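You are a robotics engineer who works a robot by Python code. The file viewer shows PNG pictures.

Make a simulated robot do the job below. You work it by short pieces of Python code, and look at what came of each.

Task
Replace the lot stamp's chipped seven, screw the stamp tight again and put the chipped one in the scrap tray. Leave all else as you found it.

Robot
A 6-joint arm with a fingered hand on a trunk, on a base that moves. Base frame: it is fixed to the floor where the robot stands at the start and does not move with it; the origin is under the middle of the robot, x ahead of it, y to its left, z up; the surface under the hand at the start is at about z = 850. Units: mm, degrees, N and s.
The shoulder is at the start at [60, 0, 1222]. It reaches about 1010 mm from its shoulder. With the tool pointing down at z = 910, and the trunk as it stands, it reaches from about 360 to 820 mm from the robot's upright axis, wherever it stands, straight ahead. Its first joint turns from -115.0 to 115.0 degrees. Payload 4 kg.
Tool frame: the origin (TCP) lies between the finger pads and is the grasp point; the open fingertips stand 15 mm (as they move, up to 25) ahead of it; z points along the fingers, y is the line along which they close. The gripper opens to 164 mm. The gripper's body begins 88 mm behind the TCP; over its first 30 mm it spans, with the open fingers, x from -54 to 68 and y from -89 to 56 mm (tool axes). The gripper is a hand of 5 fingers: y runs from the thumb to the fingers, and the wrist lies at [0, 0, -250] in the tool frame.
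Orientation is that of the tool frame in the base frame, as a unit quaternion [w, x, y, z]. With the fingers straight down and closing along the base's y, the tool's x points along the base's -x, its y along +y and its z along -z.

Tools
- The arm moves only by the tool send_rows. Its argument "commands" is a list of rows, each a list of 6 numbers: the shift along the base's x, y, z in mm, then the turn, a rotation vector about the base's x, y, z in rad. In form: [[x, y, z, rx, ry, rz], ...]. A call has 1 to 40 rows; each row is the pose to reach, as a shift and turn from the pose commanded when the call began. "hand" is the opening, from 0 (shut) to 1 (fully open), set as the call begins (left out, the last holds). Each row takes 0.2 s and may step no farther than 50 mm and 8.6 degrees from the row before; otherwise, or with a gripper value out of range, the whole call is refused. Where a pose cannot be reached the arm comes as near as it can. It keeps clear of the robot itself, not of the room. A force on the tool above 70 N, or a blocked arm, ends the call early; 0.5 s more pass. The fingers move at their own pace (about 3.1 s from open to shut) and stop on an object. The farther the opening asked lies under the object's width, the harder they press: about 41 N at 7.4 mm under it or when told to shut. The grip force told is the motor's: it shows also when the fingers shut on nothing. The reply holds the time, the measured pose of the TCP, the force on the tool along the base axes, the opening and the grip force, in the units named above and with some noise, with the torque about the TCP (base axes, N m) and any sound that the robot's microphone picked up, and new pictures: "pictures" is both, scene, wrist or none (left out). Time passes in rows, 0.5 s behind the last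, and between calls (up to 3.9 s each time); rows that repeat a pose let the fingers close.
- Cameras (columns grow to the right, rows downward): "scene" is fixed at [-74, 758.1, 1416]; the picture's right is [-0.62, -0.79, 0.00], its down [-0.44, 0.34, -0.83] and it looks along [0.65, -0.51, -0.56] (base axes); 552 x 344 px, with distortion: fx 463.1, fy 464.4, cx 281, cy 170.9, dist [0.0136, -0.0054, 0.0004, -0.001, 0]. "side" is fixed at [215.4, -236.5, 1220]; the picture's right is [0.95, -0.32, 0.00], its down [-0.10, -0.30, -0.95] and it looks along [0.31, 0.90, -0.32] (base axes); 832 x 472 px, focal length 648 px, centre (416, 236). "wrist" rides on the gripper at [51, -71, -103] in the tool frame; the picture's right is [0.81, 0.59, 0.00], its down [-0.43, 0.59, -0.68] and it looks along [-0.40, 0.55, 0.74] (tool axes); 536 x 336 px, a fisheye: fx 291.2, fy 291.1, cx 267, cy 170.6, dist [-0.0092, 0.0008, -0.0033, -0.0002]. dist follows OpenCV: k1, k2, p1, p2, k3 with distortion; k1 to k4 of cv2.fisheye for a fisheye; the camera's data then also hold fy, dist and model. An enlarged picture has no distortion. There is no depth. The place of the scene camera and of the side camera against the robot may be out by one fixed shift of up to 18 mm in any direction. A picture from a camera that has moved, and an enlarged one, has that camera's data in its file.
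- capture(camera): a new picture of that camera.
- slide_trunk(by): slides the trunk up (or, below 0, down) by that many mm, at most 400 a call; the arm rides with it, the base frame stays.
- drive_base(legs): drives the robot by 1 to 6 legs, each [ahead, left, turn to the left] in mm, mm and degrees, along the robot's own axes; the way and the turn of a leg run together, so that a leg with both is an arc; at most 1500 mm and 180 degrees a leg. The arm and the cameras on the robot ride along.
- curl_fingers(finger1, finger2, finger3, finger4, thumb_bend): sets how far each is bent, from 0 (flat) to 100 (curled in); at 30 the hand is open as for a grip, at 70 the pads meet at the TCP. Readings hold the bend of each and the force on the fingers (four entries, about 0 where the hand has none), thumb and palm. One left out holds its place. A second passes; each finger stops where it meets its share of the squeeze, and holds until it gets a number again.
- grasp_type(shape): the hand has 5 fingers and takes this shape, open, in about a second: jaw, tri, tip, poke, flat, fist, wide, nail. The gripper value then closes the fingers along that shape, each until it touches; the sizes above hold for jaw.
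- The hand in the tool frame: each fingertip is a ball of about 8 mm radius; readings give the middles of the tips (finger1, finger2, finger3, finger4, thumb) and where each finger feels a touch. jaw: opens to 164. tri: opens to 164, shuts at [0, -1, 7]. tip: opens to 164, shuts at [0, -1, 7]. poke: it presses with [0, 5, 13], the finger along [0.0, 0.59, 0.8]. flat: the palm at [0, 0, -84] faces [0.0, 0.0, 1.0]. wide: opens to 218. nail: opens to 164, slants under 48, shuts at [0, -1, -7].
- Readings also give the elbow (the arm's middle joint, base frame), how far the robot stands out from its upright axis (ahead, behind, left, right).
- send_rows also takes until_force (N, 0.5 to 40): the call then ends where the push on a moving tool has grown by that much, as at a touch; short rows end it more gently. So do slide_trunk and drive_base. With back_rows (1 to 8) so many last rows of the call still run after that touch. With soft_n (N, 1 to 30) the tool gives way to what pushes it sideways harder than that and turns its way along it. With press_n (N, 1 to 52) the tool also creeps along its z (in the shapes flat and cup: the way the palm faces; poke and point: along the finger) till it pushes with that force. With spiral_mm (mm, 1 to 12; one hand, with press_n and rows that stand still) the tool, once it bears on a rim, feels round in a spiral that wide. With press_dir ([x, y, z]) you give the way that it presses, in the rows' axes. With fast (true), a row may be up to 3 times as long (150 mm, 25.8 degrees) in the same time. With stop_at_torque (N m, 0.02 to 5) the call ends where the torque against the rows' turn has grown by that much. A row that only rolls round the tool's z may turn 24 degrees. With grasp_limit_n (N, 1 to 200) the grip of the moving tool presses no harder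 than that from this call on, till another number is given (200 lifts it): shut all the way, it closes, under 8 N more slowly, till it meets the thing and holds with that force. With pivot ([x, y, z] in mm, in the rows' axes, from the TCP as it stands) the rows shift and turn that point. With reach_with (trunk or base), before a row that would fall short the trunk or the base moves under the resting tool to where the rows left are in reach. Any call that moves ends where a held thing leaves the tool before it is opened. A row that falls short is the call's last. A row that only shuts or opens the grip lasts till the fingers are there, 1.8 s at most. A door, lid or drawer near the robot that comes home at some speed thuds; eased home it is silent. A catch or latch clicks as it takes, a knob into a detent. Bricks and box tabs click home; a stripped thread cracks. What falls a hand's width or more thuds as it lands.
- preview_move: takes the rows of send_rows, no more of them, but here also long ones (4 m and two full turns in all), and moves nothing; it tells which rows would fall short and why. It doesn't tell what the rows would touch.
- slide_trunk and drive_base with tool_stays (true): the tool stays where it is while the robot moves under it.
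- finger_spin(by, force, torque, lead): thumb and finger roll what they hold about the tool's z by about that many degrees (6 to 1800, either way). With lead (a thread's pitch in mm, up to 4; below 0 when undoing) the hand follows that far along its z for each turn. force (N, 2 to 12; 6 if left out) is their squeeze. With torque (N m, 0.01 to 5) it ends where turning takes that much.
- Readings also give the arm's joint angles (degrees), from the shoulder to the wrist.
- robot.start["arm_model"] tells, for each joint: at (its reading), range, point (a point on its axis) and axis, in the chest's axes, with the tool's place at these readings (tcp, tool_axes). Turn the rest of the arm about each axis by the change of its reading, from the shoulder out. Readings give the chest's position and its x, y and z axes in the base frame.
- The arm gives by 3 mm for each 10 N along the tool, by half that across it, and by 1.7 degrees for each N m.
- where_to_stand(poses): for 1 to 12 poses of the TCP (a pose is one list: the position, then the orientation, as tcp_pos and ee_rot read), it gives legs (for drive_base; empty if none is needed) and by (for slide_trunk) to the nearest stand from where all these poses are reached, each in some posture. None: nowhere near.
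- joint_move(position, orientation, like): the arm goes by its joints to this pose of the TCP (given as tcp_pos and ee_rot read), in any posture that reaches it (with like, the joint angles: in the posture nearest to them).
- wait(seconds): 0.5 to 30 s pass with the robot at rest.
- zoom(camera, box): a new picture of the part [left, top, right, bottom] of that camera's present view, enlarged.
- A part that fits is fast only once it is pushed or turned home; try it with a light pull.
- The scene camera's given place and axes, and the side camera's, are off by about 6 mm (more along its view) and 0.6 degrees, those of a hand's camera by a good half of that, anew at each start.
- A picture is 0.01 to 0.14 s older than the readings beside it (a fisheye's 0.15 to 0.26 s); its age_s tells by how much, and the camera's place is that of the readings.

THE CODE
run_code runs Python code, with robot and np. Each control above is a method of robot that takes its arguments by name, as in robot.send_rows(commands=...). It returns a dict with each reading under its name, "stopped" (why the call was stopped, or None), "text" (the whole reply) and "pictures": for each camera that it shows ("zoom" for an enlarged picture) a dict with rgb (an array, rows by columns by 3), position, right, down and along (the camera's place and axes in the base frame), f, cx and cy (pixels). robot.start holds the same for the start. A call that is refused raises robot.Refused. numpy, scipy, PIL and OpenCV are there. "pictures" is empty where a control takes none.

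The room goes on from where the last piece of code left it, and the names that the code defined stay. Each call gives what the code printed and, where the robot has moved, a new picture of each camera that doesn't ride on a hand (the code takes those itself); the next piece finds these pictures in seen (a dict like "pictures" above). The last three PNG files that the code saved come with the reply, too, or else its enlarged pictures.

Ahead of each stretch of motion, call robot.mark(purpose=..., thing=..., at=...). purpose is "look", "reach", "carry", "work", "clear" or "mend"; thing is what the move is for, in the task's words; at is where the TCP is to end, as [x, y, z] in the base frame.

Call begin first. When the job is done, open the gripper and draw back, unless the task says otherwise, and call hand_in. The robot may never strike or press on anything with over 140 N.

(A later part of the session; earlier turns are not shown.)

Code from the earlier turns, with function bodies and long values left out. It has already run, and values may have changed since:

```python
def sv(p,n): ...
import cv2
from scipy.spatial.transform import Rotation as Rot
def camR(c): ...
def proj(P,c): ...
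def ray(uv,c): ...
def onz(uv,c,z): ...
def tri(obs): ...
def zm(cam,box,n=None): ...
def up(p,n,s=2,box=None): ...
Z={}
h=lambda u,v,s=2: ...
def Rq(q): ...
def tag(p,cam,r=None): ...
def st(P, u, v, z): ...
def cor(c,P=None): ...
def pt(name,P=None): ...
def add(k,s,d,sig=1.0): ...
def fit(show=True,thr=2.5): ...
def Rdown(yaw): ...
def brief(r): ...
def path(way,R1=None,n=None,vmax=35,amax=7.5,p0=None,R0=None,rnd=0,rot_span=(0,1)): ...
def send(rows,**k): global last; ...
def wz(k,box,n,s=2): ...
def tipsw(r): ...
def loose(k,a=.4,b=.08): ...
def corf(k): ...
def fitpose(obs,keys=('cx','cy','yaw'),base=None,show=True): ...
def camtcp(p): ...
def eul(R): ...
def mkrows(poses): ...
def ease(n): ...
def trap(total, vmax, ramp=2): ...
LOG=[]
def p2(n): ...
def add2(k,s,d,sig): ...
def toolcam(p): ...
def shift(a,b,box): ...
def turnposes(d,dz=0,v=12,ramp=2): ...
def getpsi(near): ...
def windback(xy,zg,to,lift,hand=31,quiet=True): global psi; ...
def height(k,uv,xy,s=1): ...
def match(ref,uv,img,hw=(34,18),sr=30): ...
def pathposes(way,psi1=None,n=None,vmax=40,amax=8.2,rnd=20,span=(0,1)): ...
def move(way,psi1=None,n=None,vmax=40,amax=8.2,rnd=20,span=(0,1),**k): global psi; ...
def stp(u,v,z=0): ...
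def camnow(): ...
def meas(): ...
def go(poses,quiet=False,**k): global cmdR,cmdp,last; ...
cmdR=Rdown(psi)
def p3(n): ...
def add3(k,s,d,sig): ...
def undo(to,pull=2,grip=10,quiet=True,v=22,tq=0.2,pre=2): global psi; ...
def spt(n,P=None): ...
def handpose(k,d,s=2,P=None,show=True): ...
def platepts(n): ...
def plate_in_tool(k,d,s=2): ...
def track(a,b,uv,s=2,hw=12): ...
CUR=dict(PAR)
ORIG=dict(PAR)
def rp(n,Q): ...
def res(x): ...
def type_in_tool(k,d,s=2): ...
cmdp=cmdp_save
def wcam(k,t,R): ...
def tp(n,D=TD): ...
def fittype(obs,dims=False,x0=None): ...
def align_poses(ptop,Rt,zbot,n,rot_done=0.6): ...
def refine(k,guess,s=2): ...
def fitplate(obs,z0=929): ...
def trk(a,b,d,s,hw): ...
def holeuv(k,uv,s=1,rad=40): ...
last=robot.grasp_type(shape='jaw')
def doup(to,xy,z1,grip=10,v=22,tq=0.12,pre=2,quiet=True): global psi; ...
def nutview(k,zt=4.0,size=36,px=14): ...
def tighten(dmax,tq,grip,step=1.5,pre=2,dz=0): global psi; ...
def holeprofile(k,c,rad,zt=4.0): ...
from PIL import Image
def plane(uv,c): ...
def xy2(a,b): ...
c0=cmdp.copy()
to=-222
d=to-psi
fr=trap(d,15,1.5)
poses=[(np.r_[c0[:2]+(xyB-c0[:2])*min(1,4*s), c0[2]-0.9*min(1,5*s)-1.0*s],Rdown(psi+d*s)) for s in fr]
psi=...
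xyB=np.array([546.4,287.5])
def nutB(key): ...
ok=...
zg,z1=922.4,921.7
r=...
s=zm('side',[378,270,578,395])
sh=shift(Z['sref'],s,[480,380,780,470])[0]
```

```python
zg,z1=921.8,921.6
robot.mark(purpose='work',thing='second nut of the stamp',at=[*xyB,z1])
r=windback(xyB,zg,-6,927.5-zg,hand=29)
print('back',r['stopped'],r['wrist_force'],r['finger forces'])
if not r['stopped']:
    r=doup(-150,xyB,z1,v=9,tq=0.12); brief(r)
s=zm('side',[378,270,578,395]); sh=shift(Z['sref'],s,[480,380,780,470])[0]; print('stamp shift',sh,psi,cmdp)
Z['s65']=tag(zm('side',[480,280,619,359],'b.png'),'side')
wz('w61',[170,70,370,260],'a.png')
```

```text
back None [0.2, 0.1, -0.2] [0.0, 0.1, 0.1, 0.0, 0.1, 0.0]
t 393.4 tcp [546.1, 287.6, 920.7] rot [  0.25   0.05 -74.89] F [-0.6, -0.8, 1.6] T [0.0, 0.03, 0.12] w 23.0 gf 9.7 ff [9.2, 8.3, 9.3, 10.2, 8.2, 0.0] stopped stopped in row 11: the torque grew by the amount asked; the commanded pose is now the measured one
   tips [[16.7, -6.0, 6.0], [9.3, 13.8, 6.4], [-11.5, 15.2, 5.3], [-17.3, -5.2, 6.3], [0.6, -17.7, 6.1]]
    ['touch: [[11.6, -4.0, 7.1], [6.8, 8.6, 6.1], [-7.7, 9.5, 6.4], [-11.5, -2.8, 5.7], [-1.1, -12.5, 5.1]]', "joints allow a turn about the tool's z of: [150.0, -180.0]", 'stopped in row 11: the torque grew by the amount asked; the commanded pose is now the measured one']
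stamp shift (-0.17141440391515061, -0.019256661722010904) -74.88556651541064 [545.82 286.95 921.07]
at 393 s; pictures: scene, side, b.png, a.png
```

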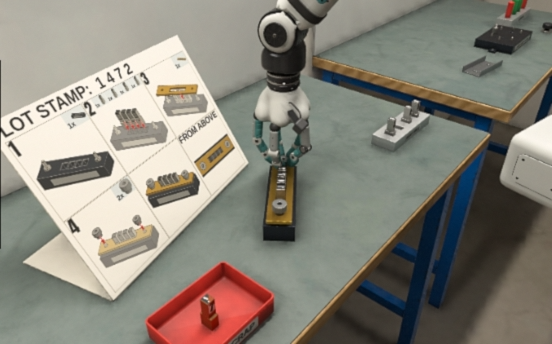

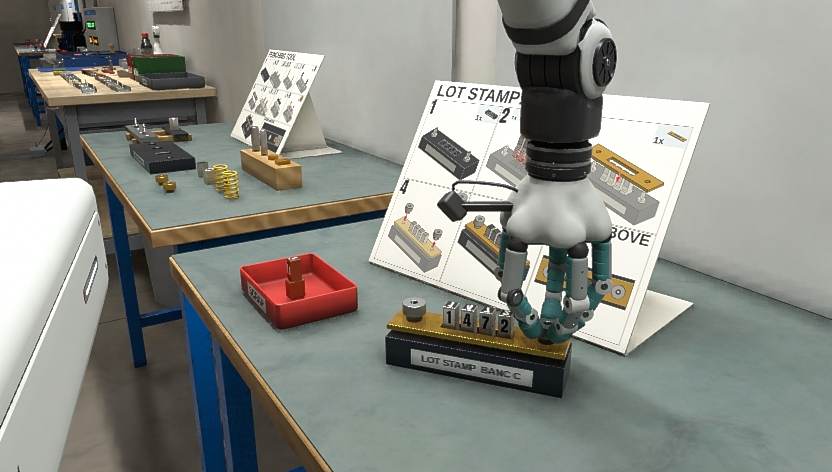

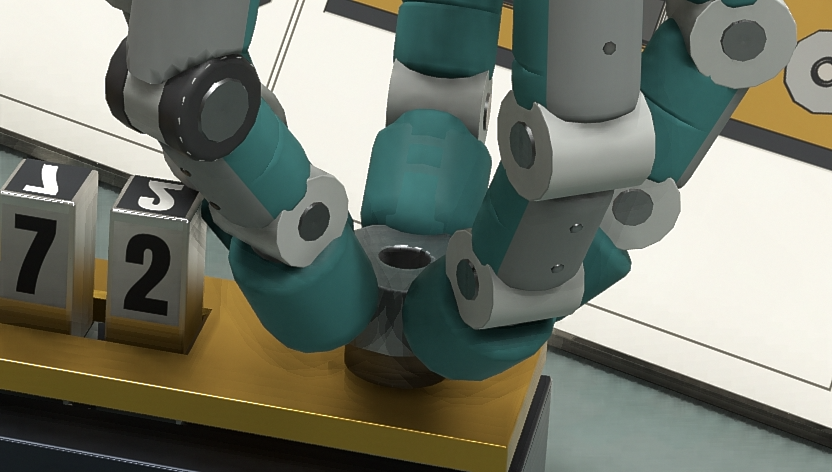

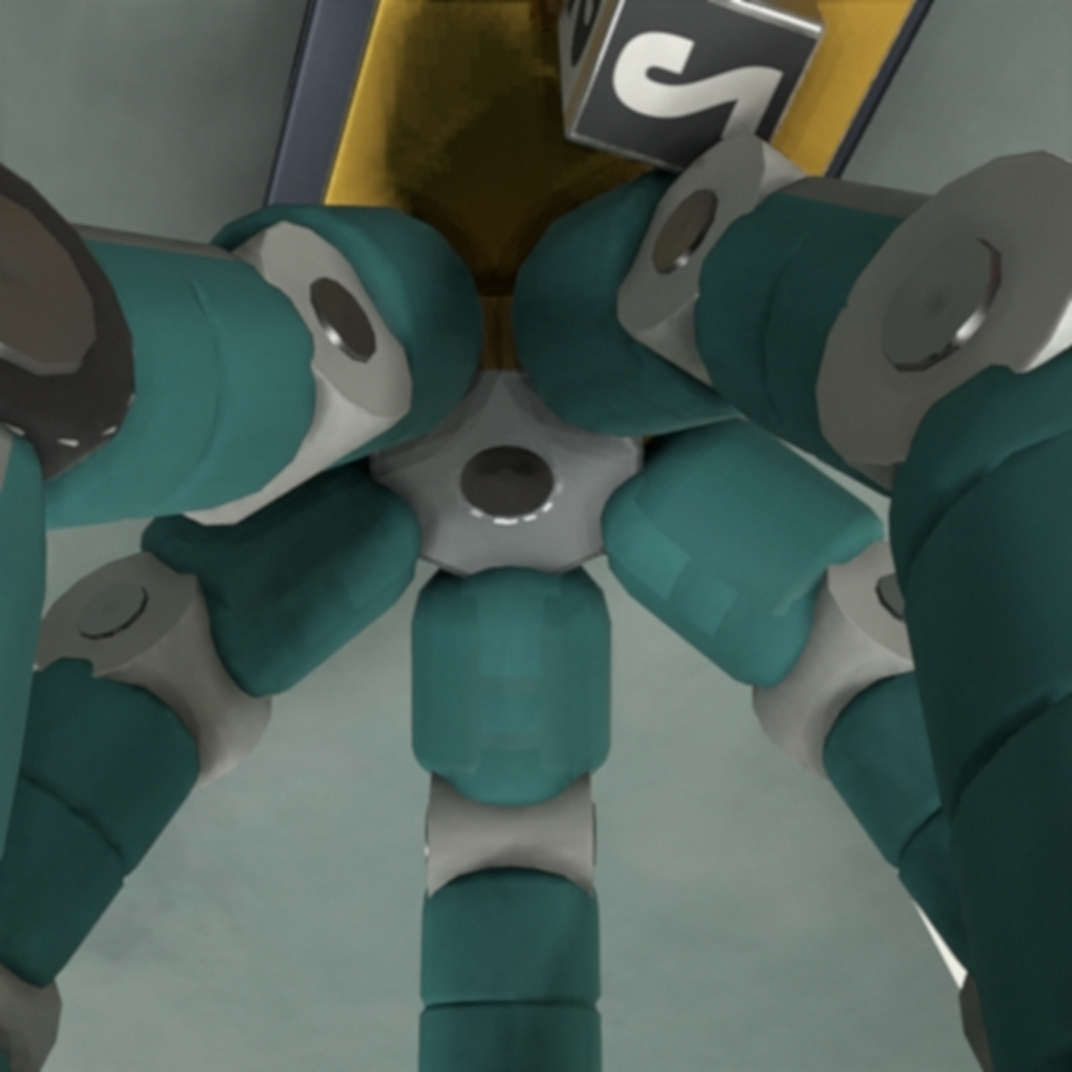

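```python
robot.mark(purpose='work',thing='second nut of the stamp',at=cmdp.tolist())
r=tighten(44,0.3,20,step=2.2,pre=2,dz=0.6)
print(psi,cmdp)
Z['s66']=tag(zm('side',[480,280,619,359],'b.png'),'side')
wz('w62',[170,70,370,260],'a.png')
```

```text
t 398.4 tcp [545.7, 287.5, 920.5] rot [   0.2    -0.12 -118.56] F [-1.2, -1.7, 0.3] T [0.04, 0.0, 0.37] w 22.3 gf 19.8 ff [20.4, 18.0, 15.8, 19.4, 15.6, 0.1] stopped None
   tips [[15.9, -6.2, 6.3], [9.3, 13.8, 6.4], [-11.0, 14.1, 6.0], [-15.9, -4.1, 5.4], [-0.4, -17.5, 4.6]]
    ['touch: [[12.0, -3.1, 5.4], [7.1, 9.4, 6.6], [-6.9, 10.6, 5.9], [-11.5, -5.1, 6.0], [-1.9, -12.0, 5.4]]', "joints allow a turn about the tool's z of: [110.0, -230.0]"]
turned 43.67825330265592
stamp shift (-0.16683851718596543, -0.02840196623429847) (-0.09717040650049569, -0.04244030116609565)
-118.56381981806656 [545.82 286.95 921.67]
at 398 s; pictures: scene, side, b.png, a.png
```

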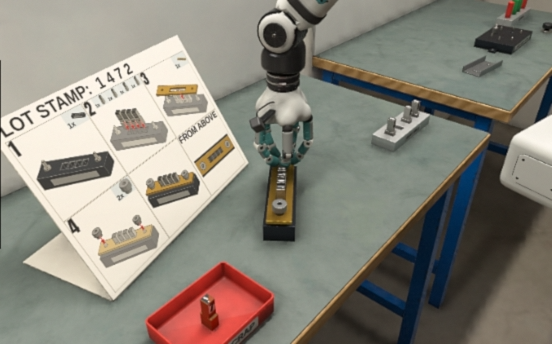

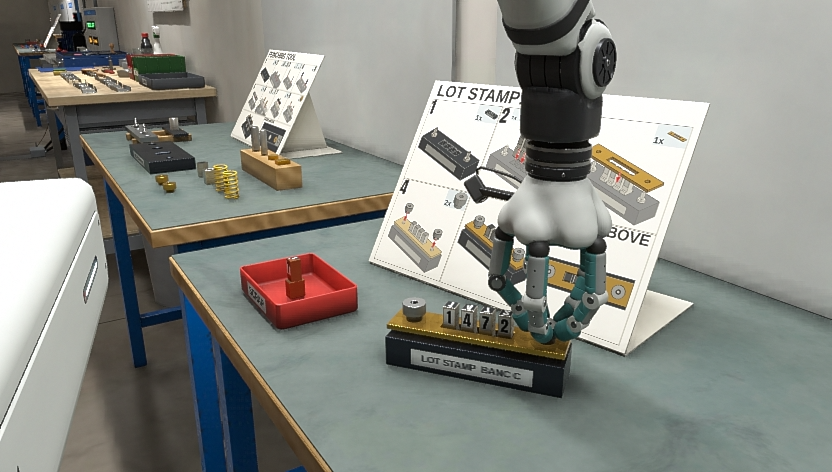

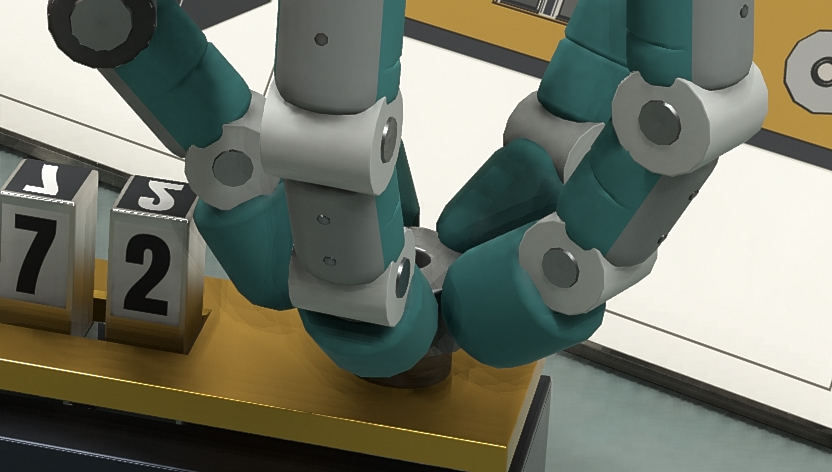

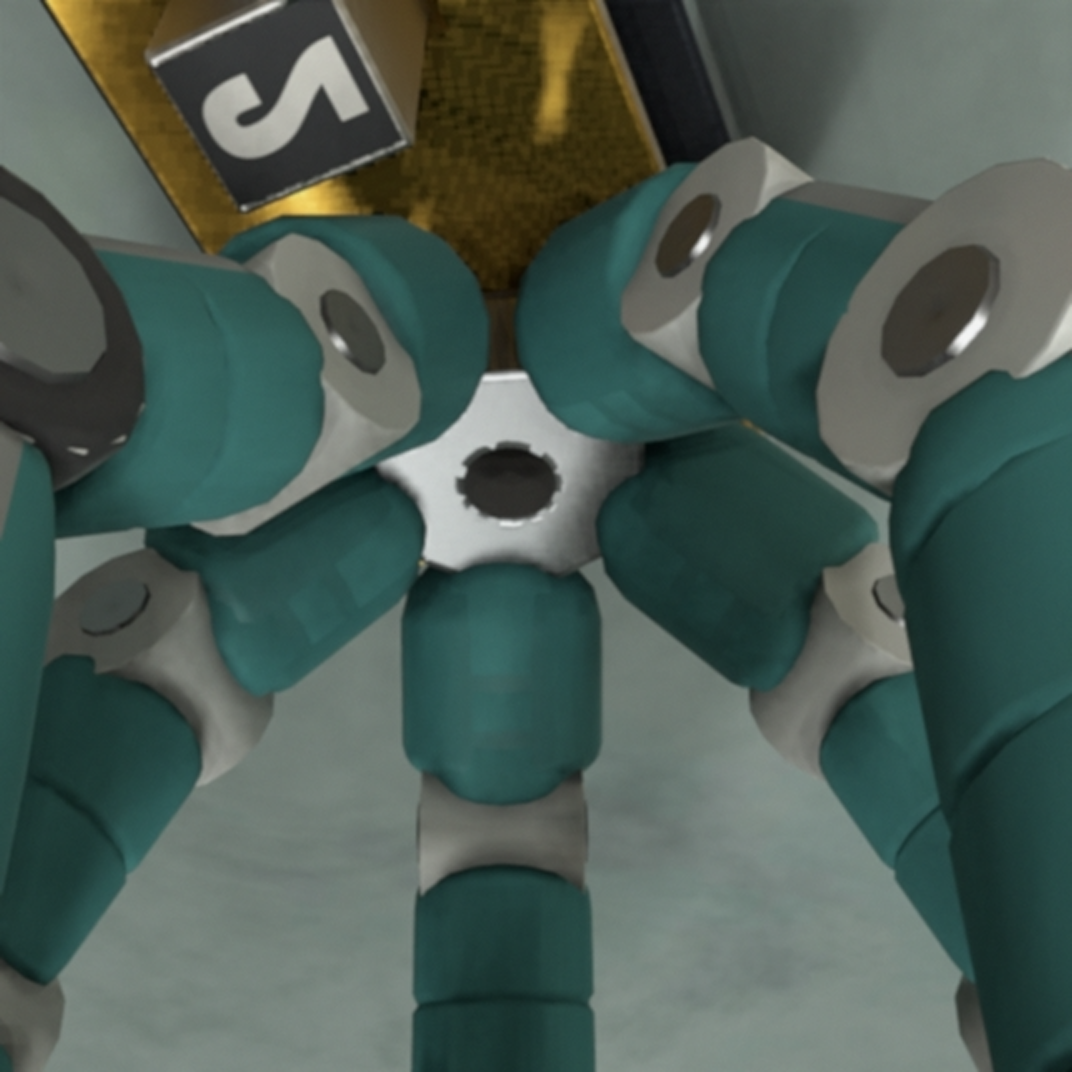

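```python
wz('w62b',[230,125,300,195],'a.png')
a=nutview('w61',5.0,30,18); b=nutview('w62',5.0,30,18)
def enh(x):
    g=cv2.cvtColor(x,cv2.COLOR_RGB2GRAY); return cv2.createCLAHE(4,(4,4)).apply(g)
Image.fromarray(np.vstack([np.hstack([a,b]),np.stack([np.hstack([enh(a),enh(b)])]*3,-1)])).save('b.png')
r=robot.zoom(camera='side',box=[480,280,619,359]); print(r.get('wrist_torque'))
```

```text
None
at 398 s; pictures: a.png, b.png
```

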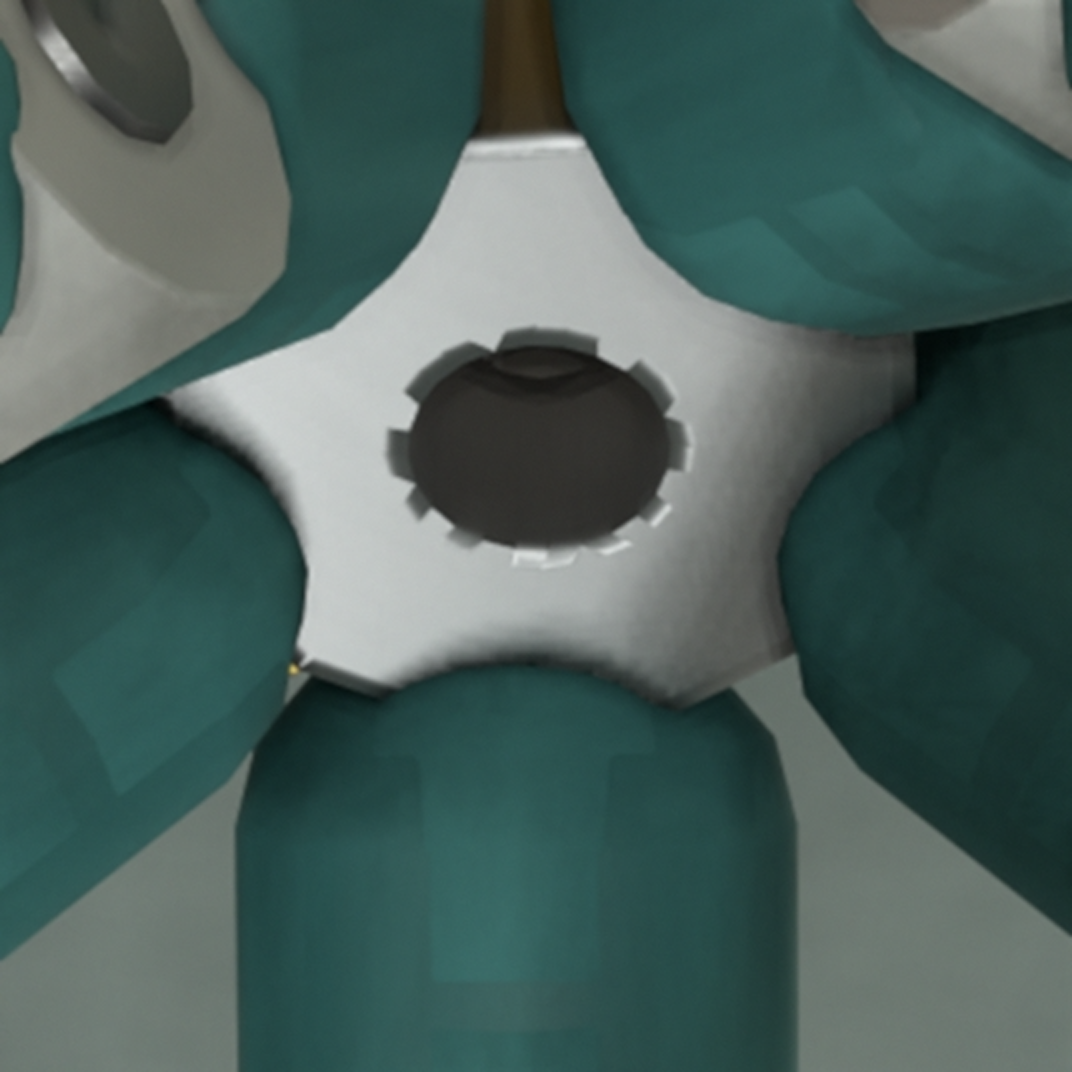

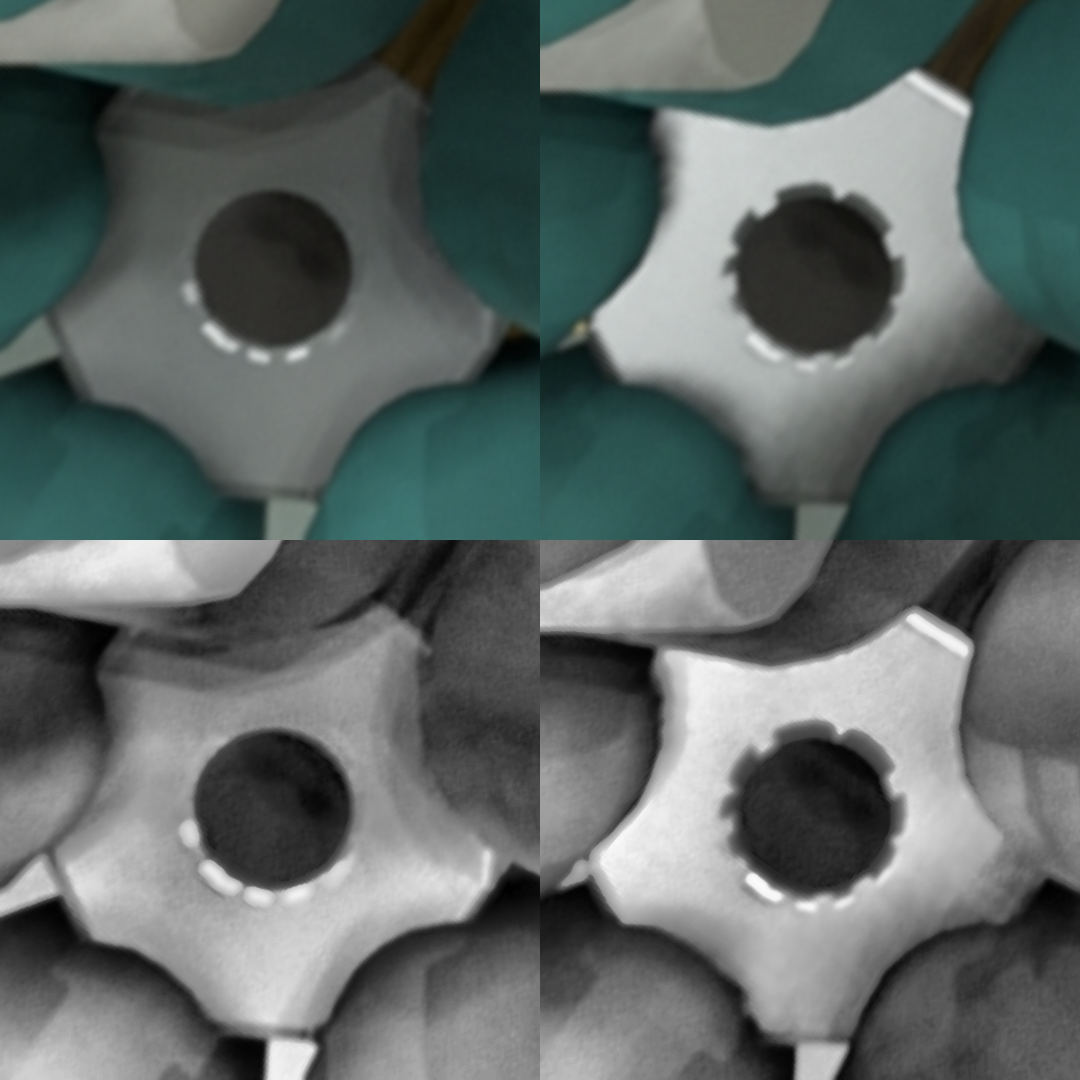

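```python
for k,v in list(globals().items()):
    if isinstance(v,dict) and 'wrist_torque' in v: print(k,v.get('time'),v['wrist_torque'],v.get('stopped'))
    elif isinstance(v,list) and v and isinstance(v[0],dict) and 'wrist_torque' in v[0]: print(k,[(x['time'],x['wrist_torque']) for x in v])
for l in LOG[:40]: print(l[0],np.round(l[1],1),l[3],(l[4] or '')[:70])
```

```text
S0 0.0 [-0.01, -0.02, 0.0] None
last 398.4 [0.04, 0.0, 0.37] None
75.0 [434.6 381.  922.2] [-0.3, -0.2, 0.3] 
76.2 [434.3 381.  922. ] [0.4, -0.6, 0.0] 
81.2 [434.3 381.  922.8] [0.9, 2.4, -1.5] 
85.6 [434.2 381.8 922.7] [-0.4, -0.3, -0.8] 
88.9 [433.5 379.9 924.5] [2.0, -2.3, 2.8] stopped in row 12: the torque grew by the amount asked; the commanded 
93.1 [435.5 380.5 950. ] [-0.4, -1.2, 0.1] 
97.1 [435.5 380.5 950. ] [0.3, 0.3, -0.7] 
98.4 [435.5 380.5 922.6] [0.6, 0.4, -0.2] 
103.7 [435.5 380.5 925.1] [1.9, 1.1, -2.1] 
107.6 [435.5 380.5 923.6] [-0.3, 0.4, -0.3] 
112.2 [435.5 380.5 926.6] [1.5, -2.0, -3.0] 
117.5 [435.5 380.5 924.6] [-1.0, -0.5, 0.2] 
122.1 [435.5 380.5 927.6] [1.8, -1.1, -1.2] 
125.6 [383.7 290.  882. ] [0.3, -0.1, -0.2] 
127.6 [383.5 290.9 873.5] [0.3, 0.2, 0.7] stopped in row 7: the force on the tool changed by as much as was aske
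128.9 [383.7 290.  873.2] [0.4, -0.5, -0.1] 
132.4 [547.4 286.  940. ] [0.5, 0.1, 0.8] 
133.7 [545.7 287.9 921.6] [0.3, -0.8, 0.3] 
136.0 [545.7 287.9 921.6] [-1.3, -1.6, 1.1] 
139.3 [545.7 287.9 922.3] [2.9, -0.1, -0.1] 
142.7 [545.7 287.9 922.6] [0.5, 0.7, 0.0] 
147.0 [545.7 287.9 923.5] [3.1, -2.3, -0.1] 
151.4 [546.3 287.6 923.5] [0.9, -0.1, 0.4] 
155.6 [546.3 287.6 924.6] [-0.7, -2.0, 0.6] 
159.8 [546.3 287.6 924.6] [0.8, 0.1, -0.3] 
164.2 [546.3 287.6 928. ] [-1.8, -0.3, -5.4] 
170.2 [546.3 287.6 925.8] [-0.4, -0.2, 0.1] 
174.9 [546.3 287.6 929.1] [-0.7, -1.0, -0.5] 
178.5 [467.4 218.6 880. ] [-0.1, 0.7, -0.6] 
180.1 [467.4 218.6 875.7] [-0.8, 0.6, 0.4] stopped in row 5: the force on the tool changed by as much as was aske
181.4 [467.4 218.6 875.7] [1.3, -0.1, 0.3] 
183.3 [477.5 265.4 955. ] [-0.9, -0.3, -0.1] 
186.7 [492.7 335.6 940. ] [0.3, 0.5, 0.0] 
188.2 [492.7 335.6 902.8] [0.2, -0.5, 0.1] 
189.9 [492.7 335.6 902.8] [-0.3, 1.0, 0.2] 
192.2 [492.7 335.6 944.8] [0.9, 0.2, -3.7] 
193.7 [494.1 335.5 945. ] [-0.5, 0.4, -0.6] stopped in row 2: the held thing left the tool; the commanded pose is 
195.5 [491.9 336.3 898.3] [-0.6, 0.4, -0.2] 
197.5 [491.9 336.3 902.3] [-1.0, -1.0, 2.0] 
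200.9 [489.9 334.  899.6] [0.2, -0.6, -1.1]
at 398 s; pictures: none, as the robot has not moved
```

```python
dth=ORIG['yaw']-CUR['yaw']
R2=lambda a:np.array([[np.cos(np.radians(a)),-np.sin(np.radians(a))],[np.sin(np.radians(a)),np.cos(np.radians(a))]])
cC=np.array([CUR['cx'],CUR['cy']]); cO=np.array([ORIG['cx'],ORIG['cy']])
POLE=np.linalg.solve(np.eye(2)-R2(dth),cO-R2(dth)@cC); print(dth,POLE)
H0,HR0,PS0=cmdp.copy(),cmdR.copy(),psi
def arc(s,extra=3):
    a=dth*s
    return (np.r_[POLE+R2(a)@(H0[:2]-POLE),H0[2]],Rot.from_euler('z',a-extra*s,degrees=True).as_matrix()@HR0)
print(arc(1)[0],spt('stud B',ORIG))
Z['s67']=tag(zm('side',[378,270,578,395]),'side')
robot.mark(purpose='mend',thing='lot stamp',at=arc(1)[0].tolist())
r=go([arc(s) for s in (0.02,0.06,0.11,0.16,0.2)],hand=0,grasp_limit_n=20,until_force=22)
psi=getpsi(psi); print(psi,cmdp)
Z['s68']=tag(zm('side',[378,270,578,395],'b.png'),'side')
Z['c23']=tag(zm('scene',[210,140,370,250]),'scene'); up(Z['c23'],'c.png',2)
wz('w63',[170,70,370,260],'a.png')
```

```text
-37.42273172223843 [453.93 378.18]
[471.46 249.89 921.67] [471.7  249.23 907.4 ]
t 400.0 tcp [534.5, 277.4, 921.5] rot [   0.36    0.2  -126.51] F [4.0, 2.3, -0.2] T [0.0, -0.03, 0.28] w 22.5 gf 19.9 ff [21.1, 20.1, 17.0, 18.2, 14.3, 0.0] stopped None
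   tips [[17.9, -5.0, 6.5], [11.2, 14.8, 5.7], [-11.4, 12.5, 5.1], [-14.7, -5.0, 6.1], [-0.2, -15.7, 4.9]]
    ['touch: [[14.0, -2.4, 5.7], [8.0, 10.1, 5.6], [-6.9, 10.1, 5.5], [-9.7, -5.4, 6.5], [-0.1, -11.0, 6.6]]', "joints allow a turn about the tool's z of: [100.0, -240.0]"]
-126.5105202292298 [533.15 275.76 921.67]
at 400 s; pictures: scene, side, b.png, c.png, a.png
```

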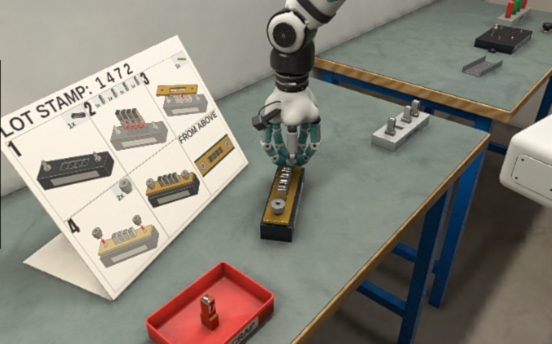

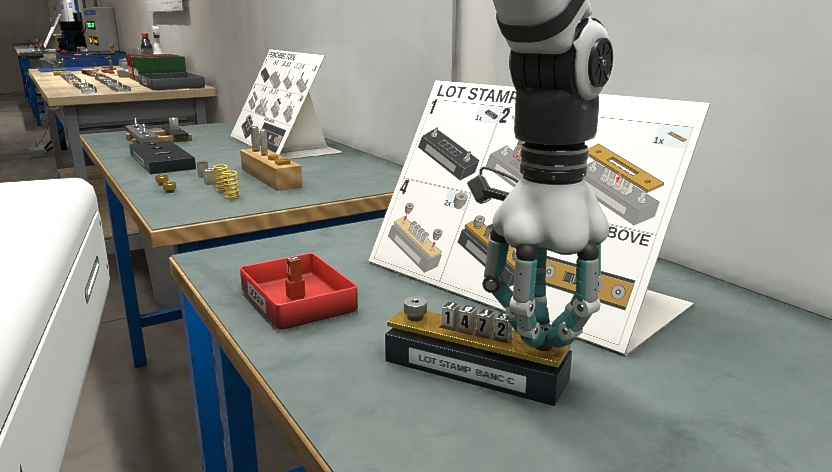

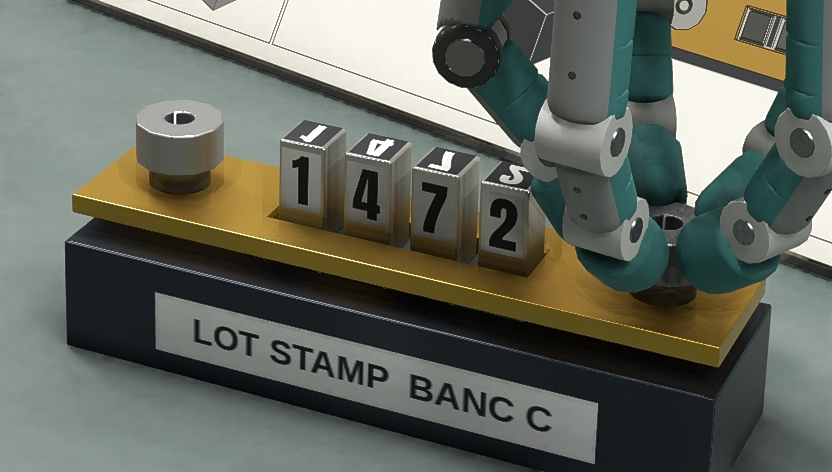

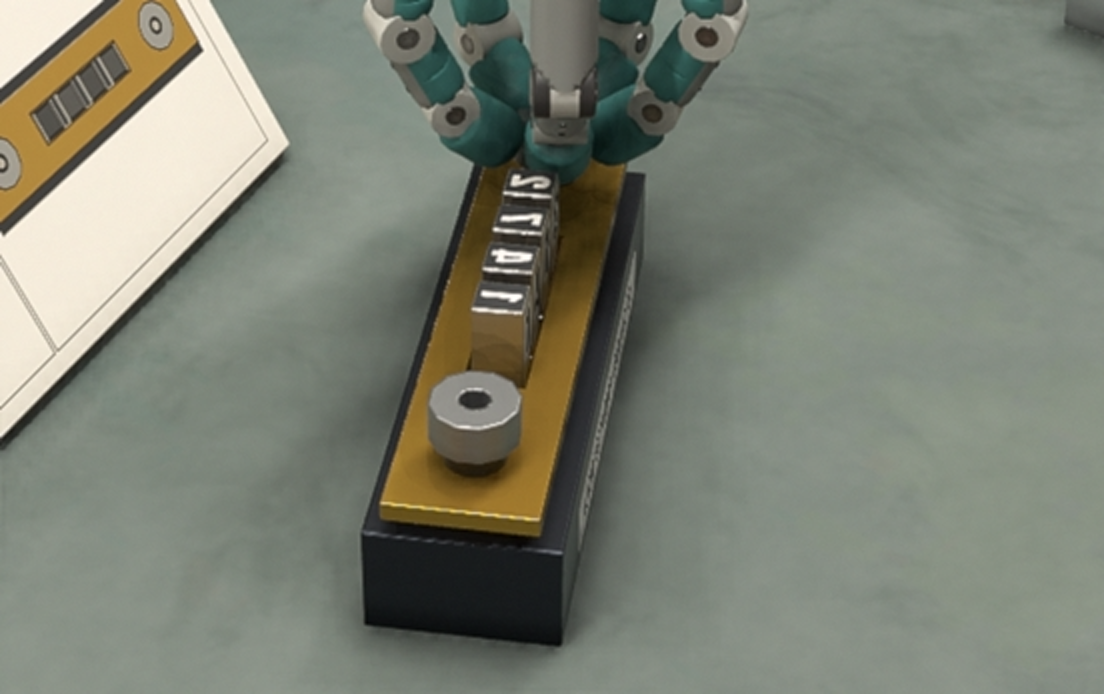

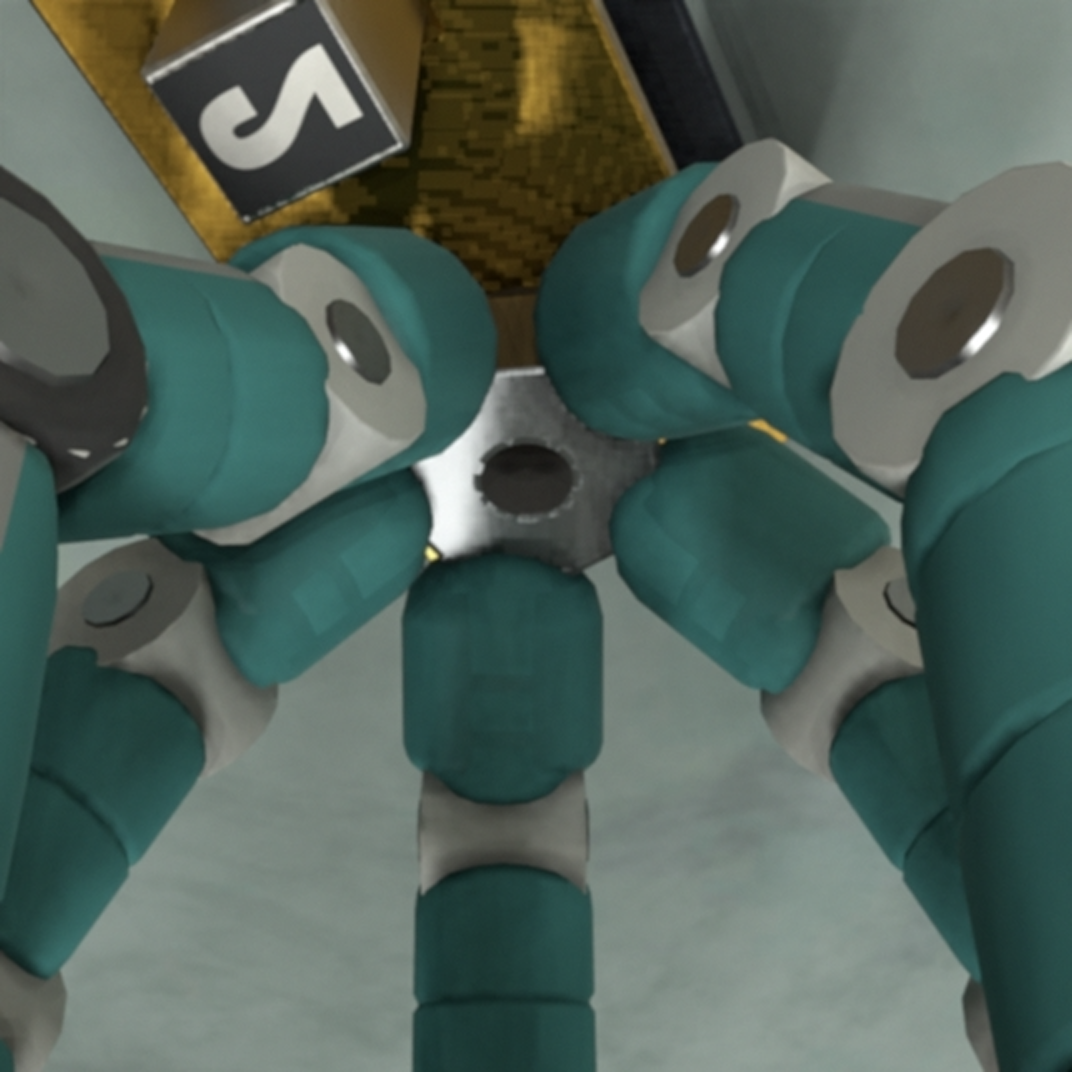

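```python
robot.mark(purpose='mend',thing='lot stamp',at=arc(1.02)[0].tolist())
ss=0.2+0.82*trap(0.82*85,5.0,2)
r=go([arc(s,4) for s in ss],hand=0,grasp_limit_n=20,until_force=15)
psi=getpsi(psi-30); print(psi,cmdp)
Z['s69']=tag(zm('side',[370,265,590,430],'b.png'),'side')
Z['c24']=tag(zm('scene',[210,130,390,260]),'scene'); up(Z['c24'],'c.png',2)
wz('w64',[170,70,370,260],'a.png')
```

```text
t 403.4 tcp [487.6, 254.5, 928.2] rot [   0.28    0.76 -155.4 ] F [-6.8, -4.7, 0.7] T [-0.03, 0.15, 0.01] w 19.9 gf 20.3 ff [18.5, 16.9, 13.3, 20.6, 13.1, 0.0] stopped stopped in row 14: the force on the tool changed by as much as was asked; the commanded pose now lies on the row's line, as far along as the tool got
   tips [[16.7, 3.4, 5.2], [8.2, 12.1, 5.4], [-8.3, 9.1, 4.2], [-12.4, -5.0, 3.9], [0.7, -13.5, 3.9]]
    ['touch: [[14.2, 2.3, 12.6], [8.5, 9.8, 11.7], [-3.1, 10.3, 11.5], [-9.4, -5.8, 11.9], [-1.9, -13.4, 11.8]]', "joints allow a turn about the tool's z of: [70.0, -270.0]", "stopped in row 14: the force on the tool changed by as much as was asked; the commanded pose now lies on the row's line, as far along as the tool got"]
-155.4004152949204 [487.33 253.1  921.67]
at 403 s; pictures: scene, side, b.png, c.png, a.png
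```

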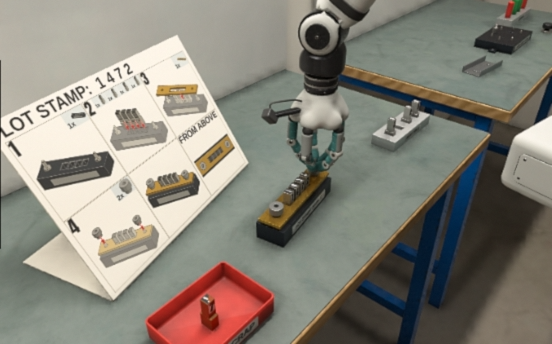

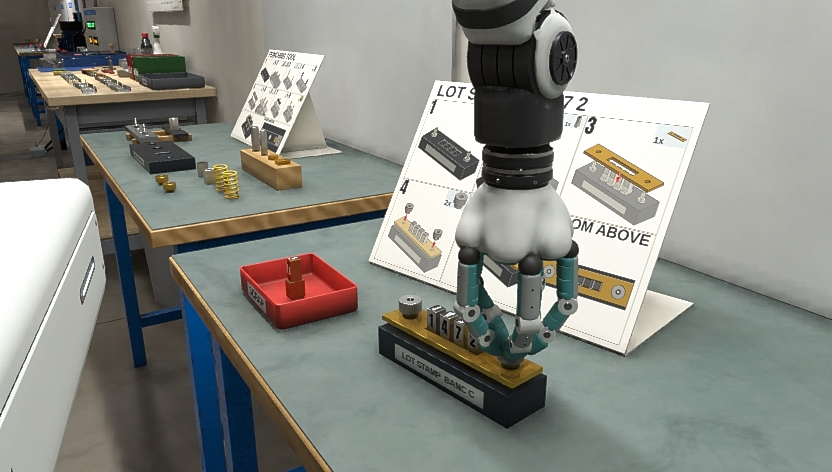

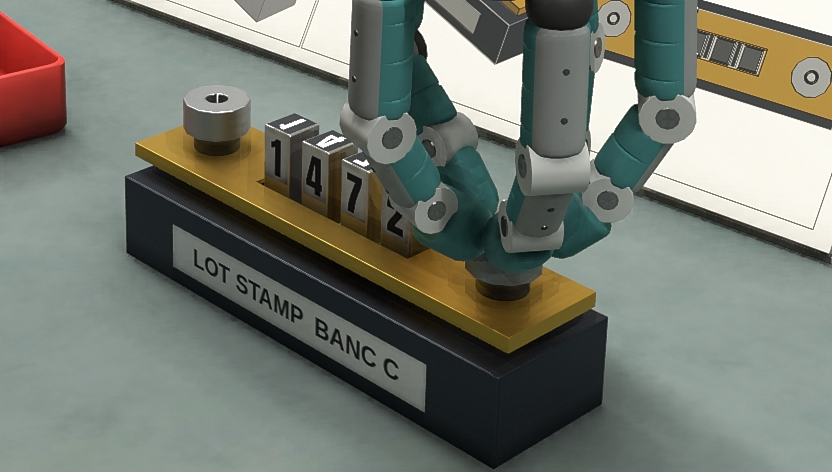

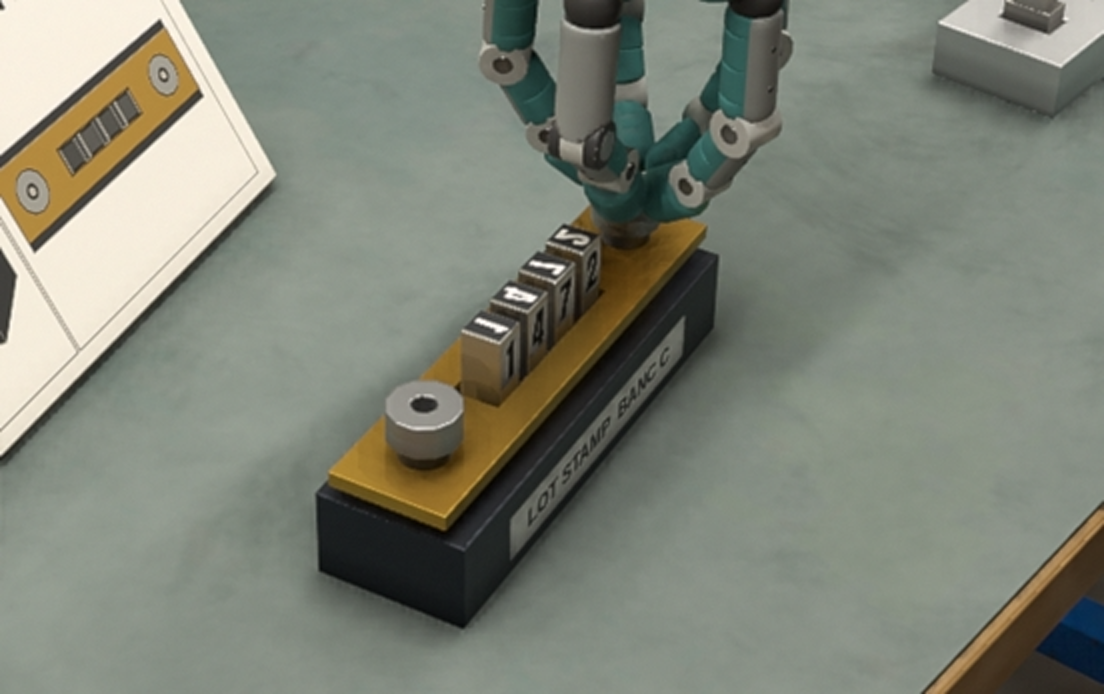

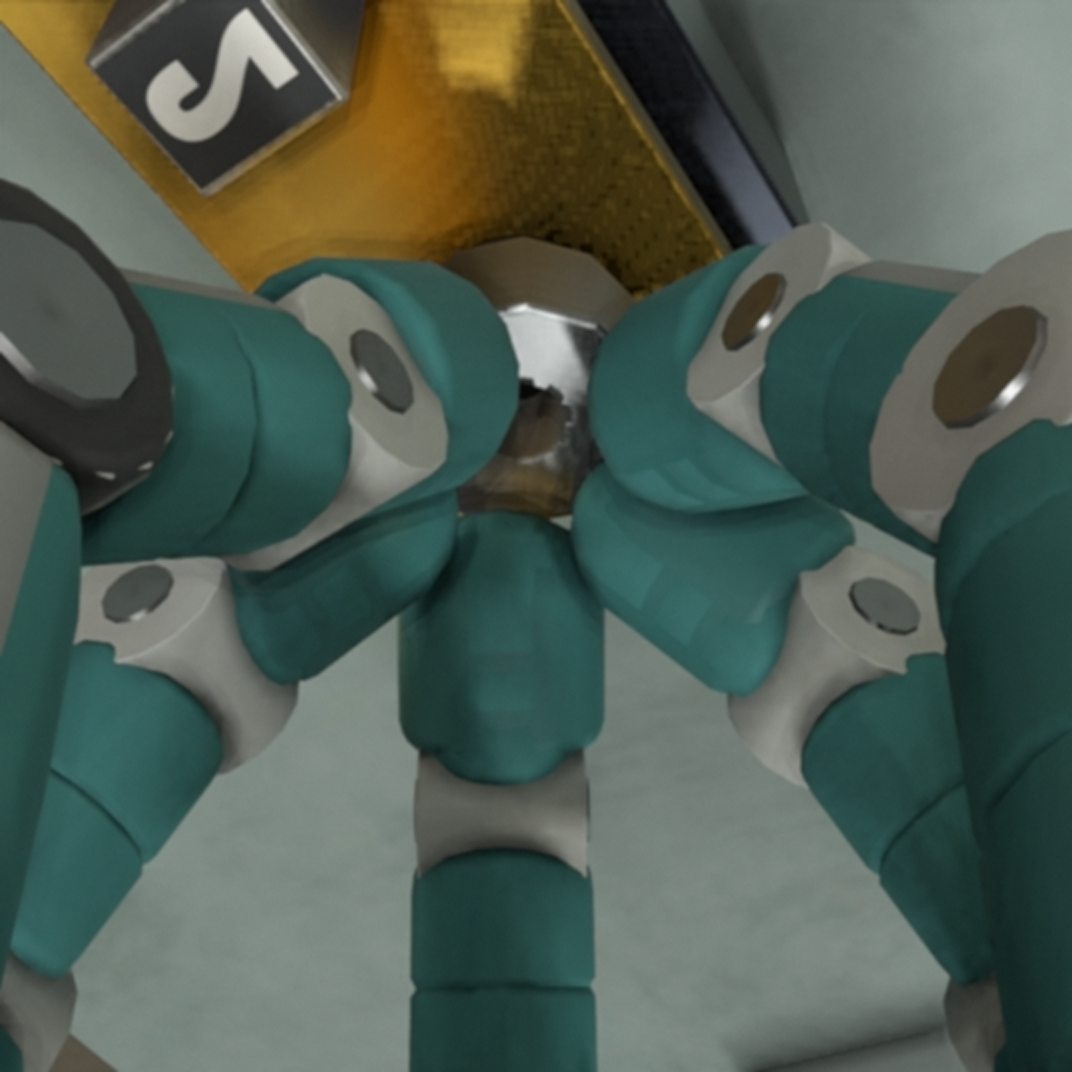

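```python
P1=fitpose([('s69',1,{'ba Af':(125,177),'ba Af b':(128,253),'ba Bf':(499,378),'ba Bf b':(494,468),'ba Bb':(607,316),'ba Bb b':(602,404),'pl Bf':(510,338),'pl Af':(135,145),'nut A':(217,98)}),
            ('c24',2,{'ba Ab':(317,492),'ba Ab b':(319,570),'ba Af':(464,545),'ba Af b':(464,627),'ba Bf':(718,256),'ba Bf b':(715,326),'nut A':(424,404),'pl Af':(447,518),'pl Ab':(329,474)})])
print('off',P1['cx']-ORIG['cx'],P1['cy']-ORIG['cy'],P1['yaw']-ORIG['yaw'])
print(spt('stud B',P1),meas(),last['text'])
```

```text
{'cx': 460.98, 'cy': 321.39, 'yaw': 22.25} rms px 0.96
off 5.040165638396161 1.321636295585506 9.704325351299909
[488.46 254.22 907.4 ] [487.25 253.39 927.63] time: 403.4
tcp_pos: [487.6, 254.5, 928.2]
ee_rot: [0.001, 0.977, 0.213, 0.007]
wrist_force: [-6.8, -4.7, 0.7]
wrist_torque: [-0.03, 0.15, 0.01]
gripper_width: 19.9
gripper_force: 20.3
shape: jaw
bend: [67.0, 68.0, 70.0, 69.0, 65.0]
finger forces: [18.5, 16.9, 13.3, 20.6, 13.1, 0.0]
fingertips: [[16.7, 3.4, 5.2], [8.2, 12.1, 5.4], [-8.3, 9.1, 4.2], [-12.4, -5.0, 3.9], [0.7, -13.5, 3.9]]
touch: [[14.2, 2.3, 12.6], [8.5, 9.8, 11.7], [-3.1, 10.3, 11.5], [-9.4, -5.8, 11.9], [-1.9, -13.4, 11.8]]
joint angles: [-30.8, 34.5, 0.0, 111.2, -0.5, 33.5, 96.7]
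elbow: [257.0, 117.2, 1491.5]
joints allow a turn about the tool's z of: [70.0, -270.0]
trunk travel left (down, up): [-750.0, 240.0]
robot x, y, heading: [-1.2, 2.1, -0.3]
stands out: [545.0, 308.0, 369.0, 308.0]
chest position: [-0.4, 2.1, 1222.3]
chest axes: [[1.0, 0.0002, -0.0006], [-0.0002, 1.0, -0.0012], [0.0006, 0.0012, 1.0]]
stopped in row 14: the force on the tool changed by as much as was asked; the commanded pose now lies on the row's line, as far along as the tool got
at 403 s; pictures: none, as the robot has not moved
```

```python
cmdp=np.array([487.3,253.2,927.9]); cmdR=Rq(last['ee_rot'])
robot.mark(purpose='clear',thing='lot stamp',at=[487.3,253.2,945])
c0=cmdp.copy()
r=go([(c0+[0,0,dz],Rdown(psi)) for dz in (0.5,2.5,7,13,17)],hand=45/164)
print(meas())
Z['s70']=tag(zm('side',[370,265,590,430],'b.png'),'side')
wz('w65',[170,40,370,240],'a.png')
Z['s71']=tag(zm('side',[440,320,579,399],'c.png'),'side')
```

```text
t 405.7 tcp [487.7, 254.1, 944.5] rot [   0.12    0.56 -155.4 ] F [0.3, 1.3, 0.2] T [-0.02, 0.02, -0.02] w 43.9 gf 0.1 ff [0.1, 0.1, 0.0, 0.1, 0.0, 0.0] stopped None
   tips [[29.3, -9.7, 6.5], [17.7, 25.8, 7.1], [-18.6, 25.9, 6.7], [-28.9, -8.9, 6.9], [-0.1, -30.3, 6.9]]
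    ["joints allow a turn about the tool's z of: [70.0, -270.0]"]
[488.91 252.89 944.31]
at 406 s; pictures: scene, side, b.png, a.png, c.png
```

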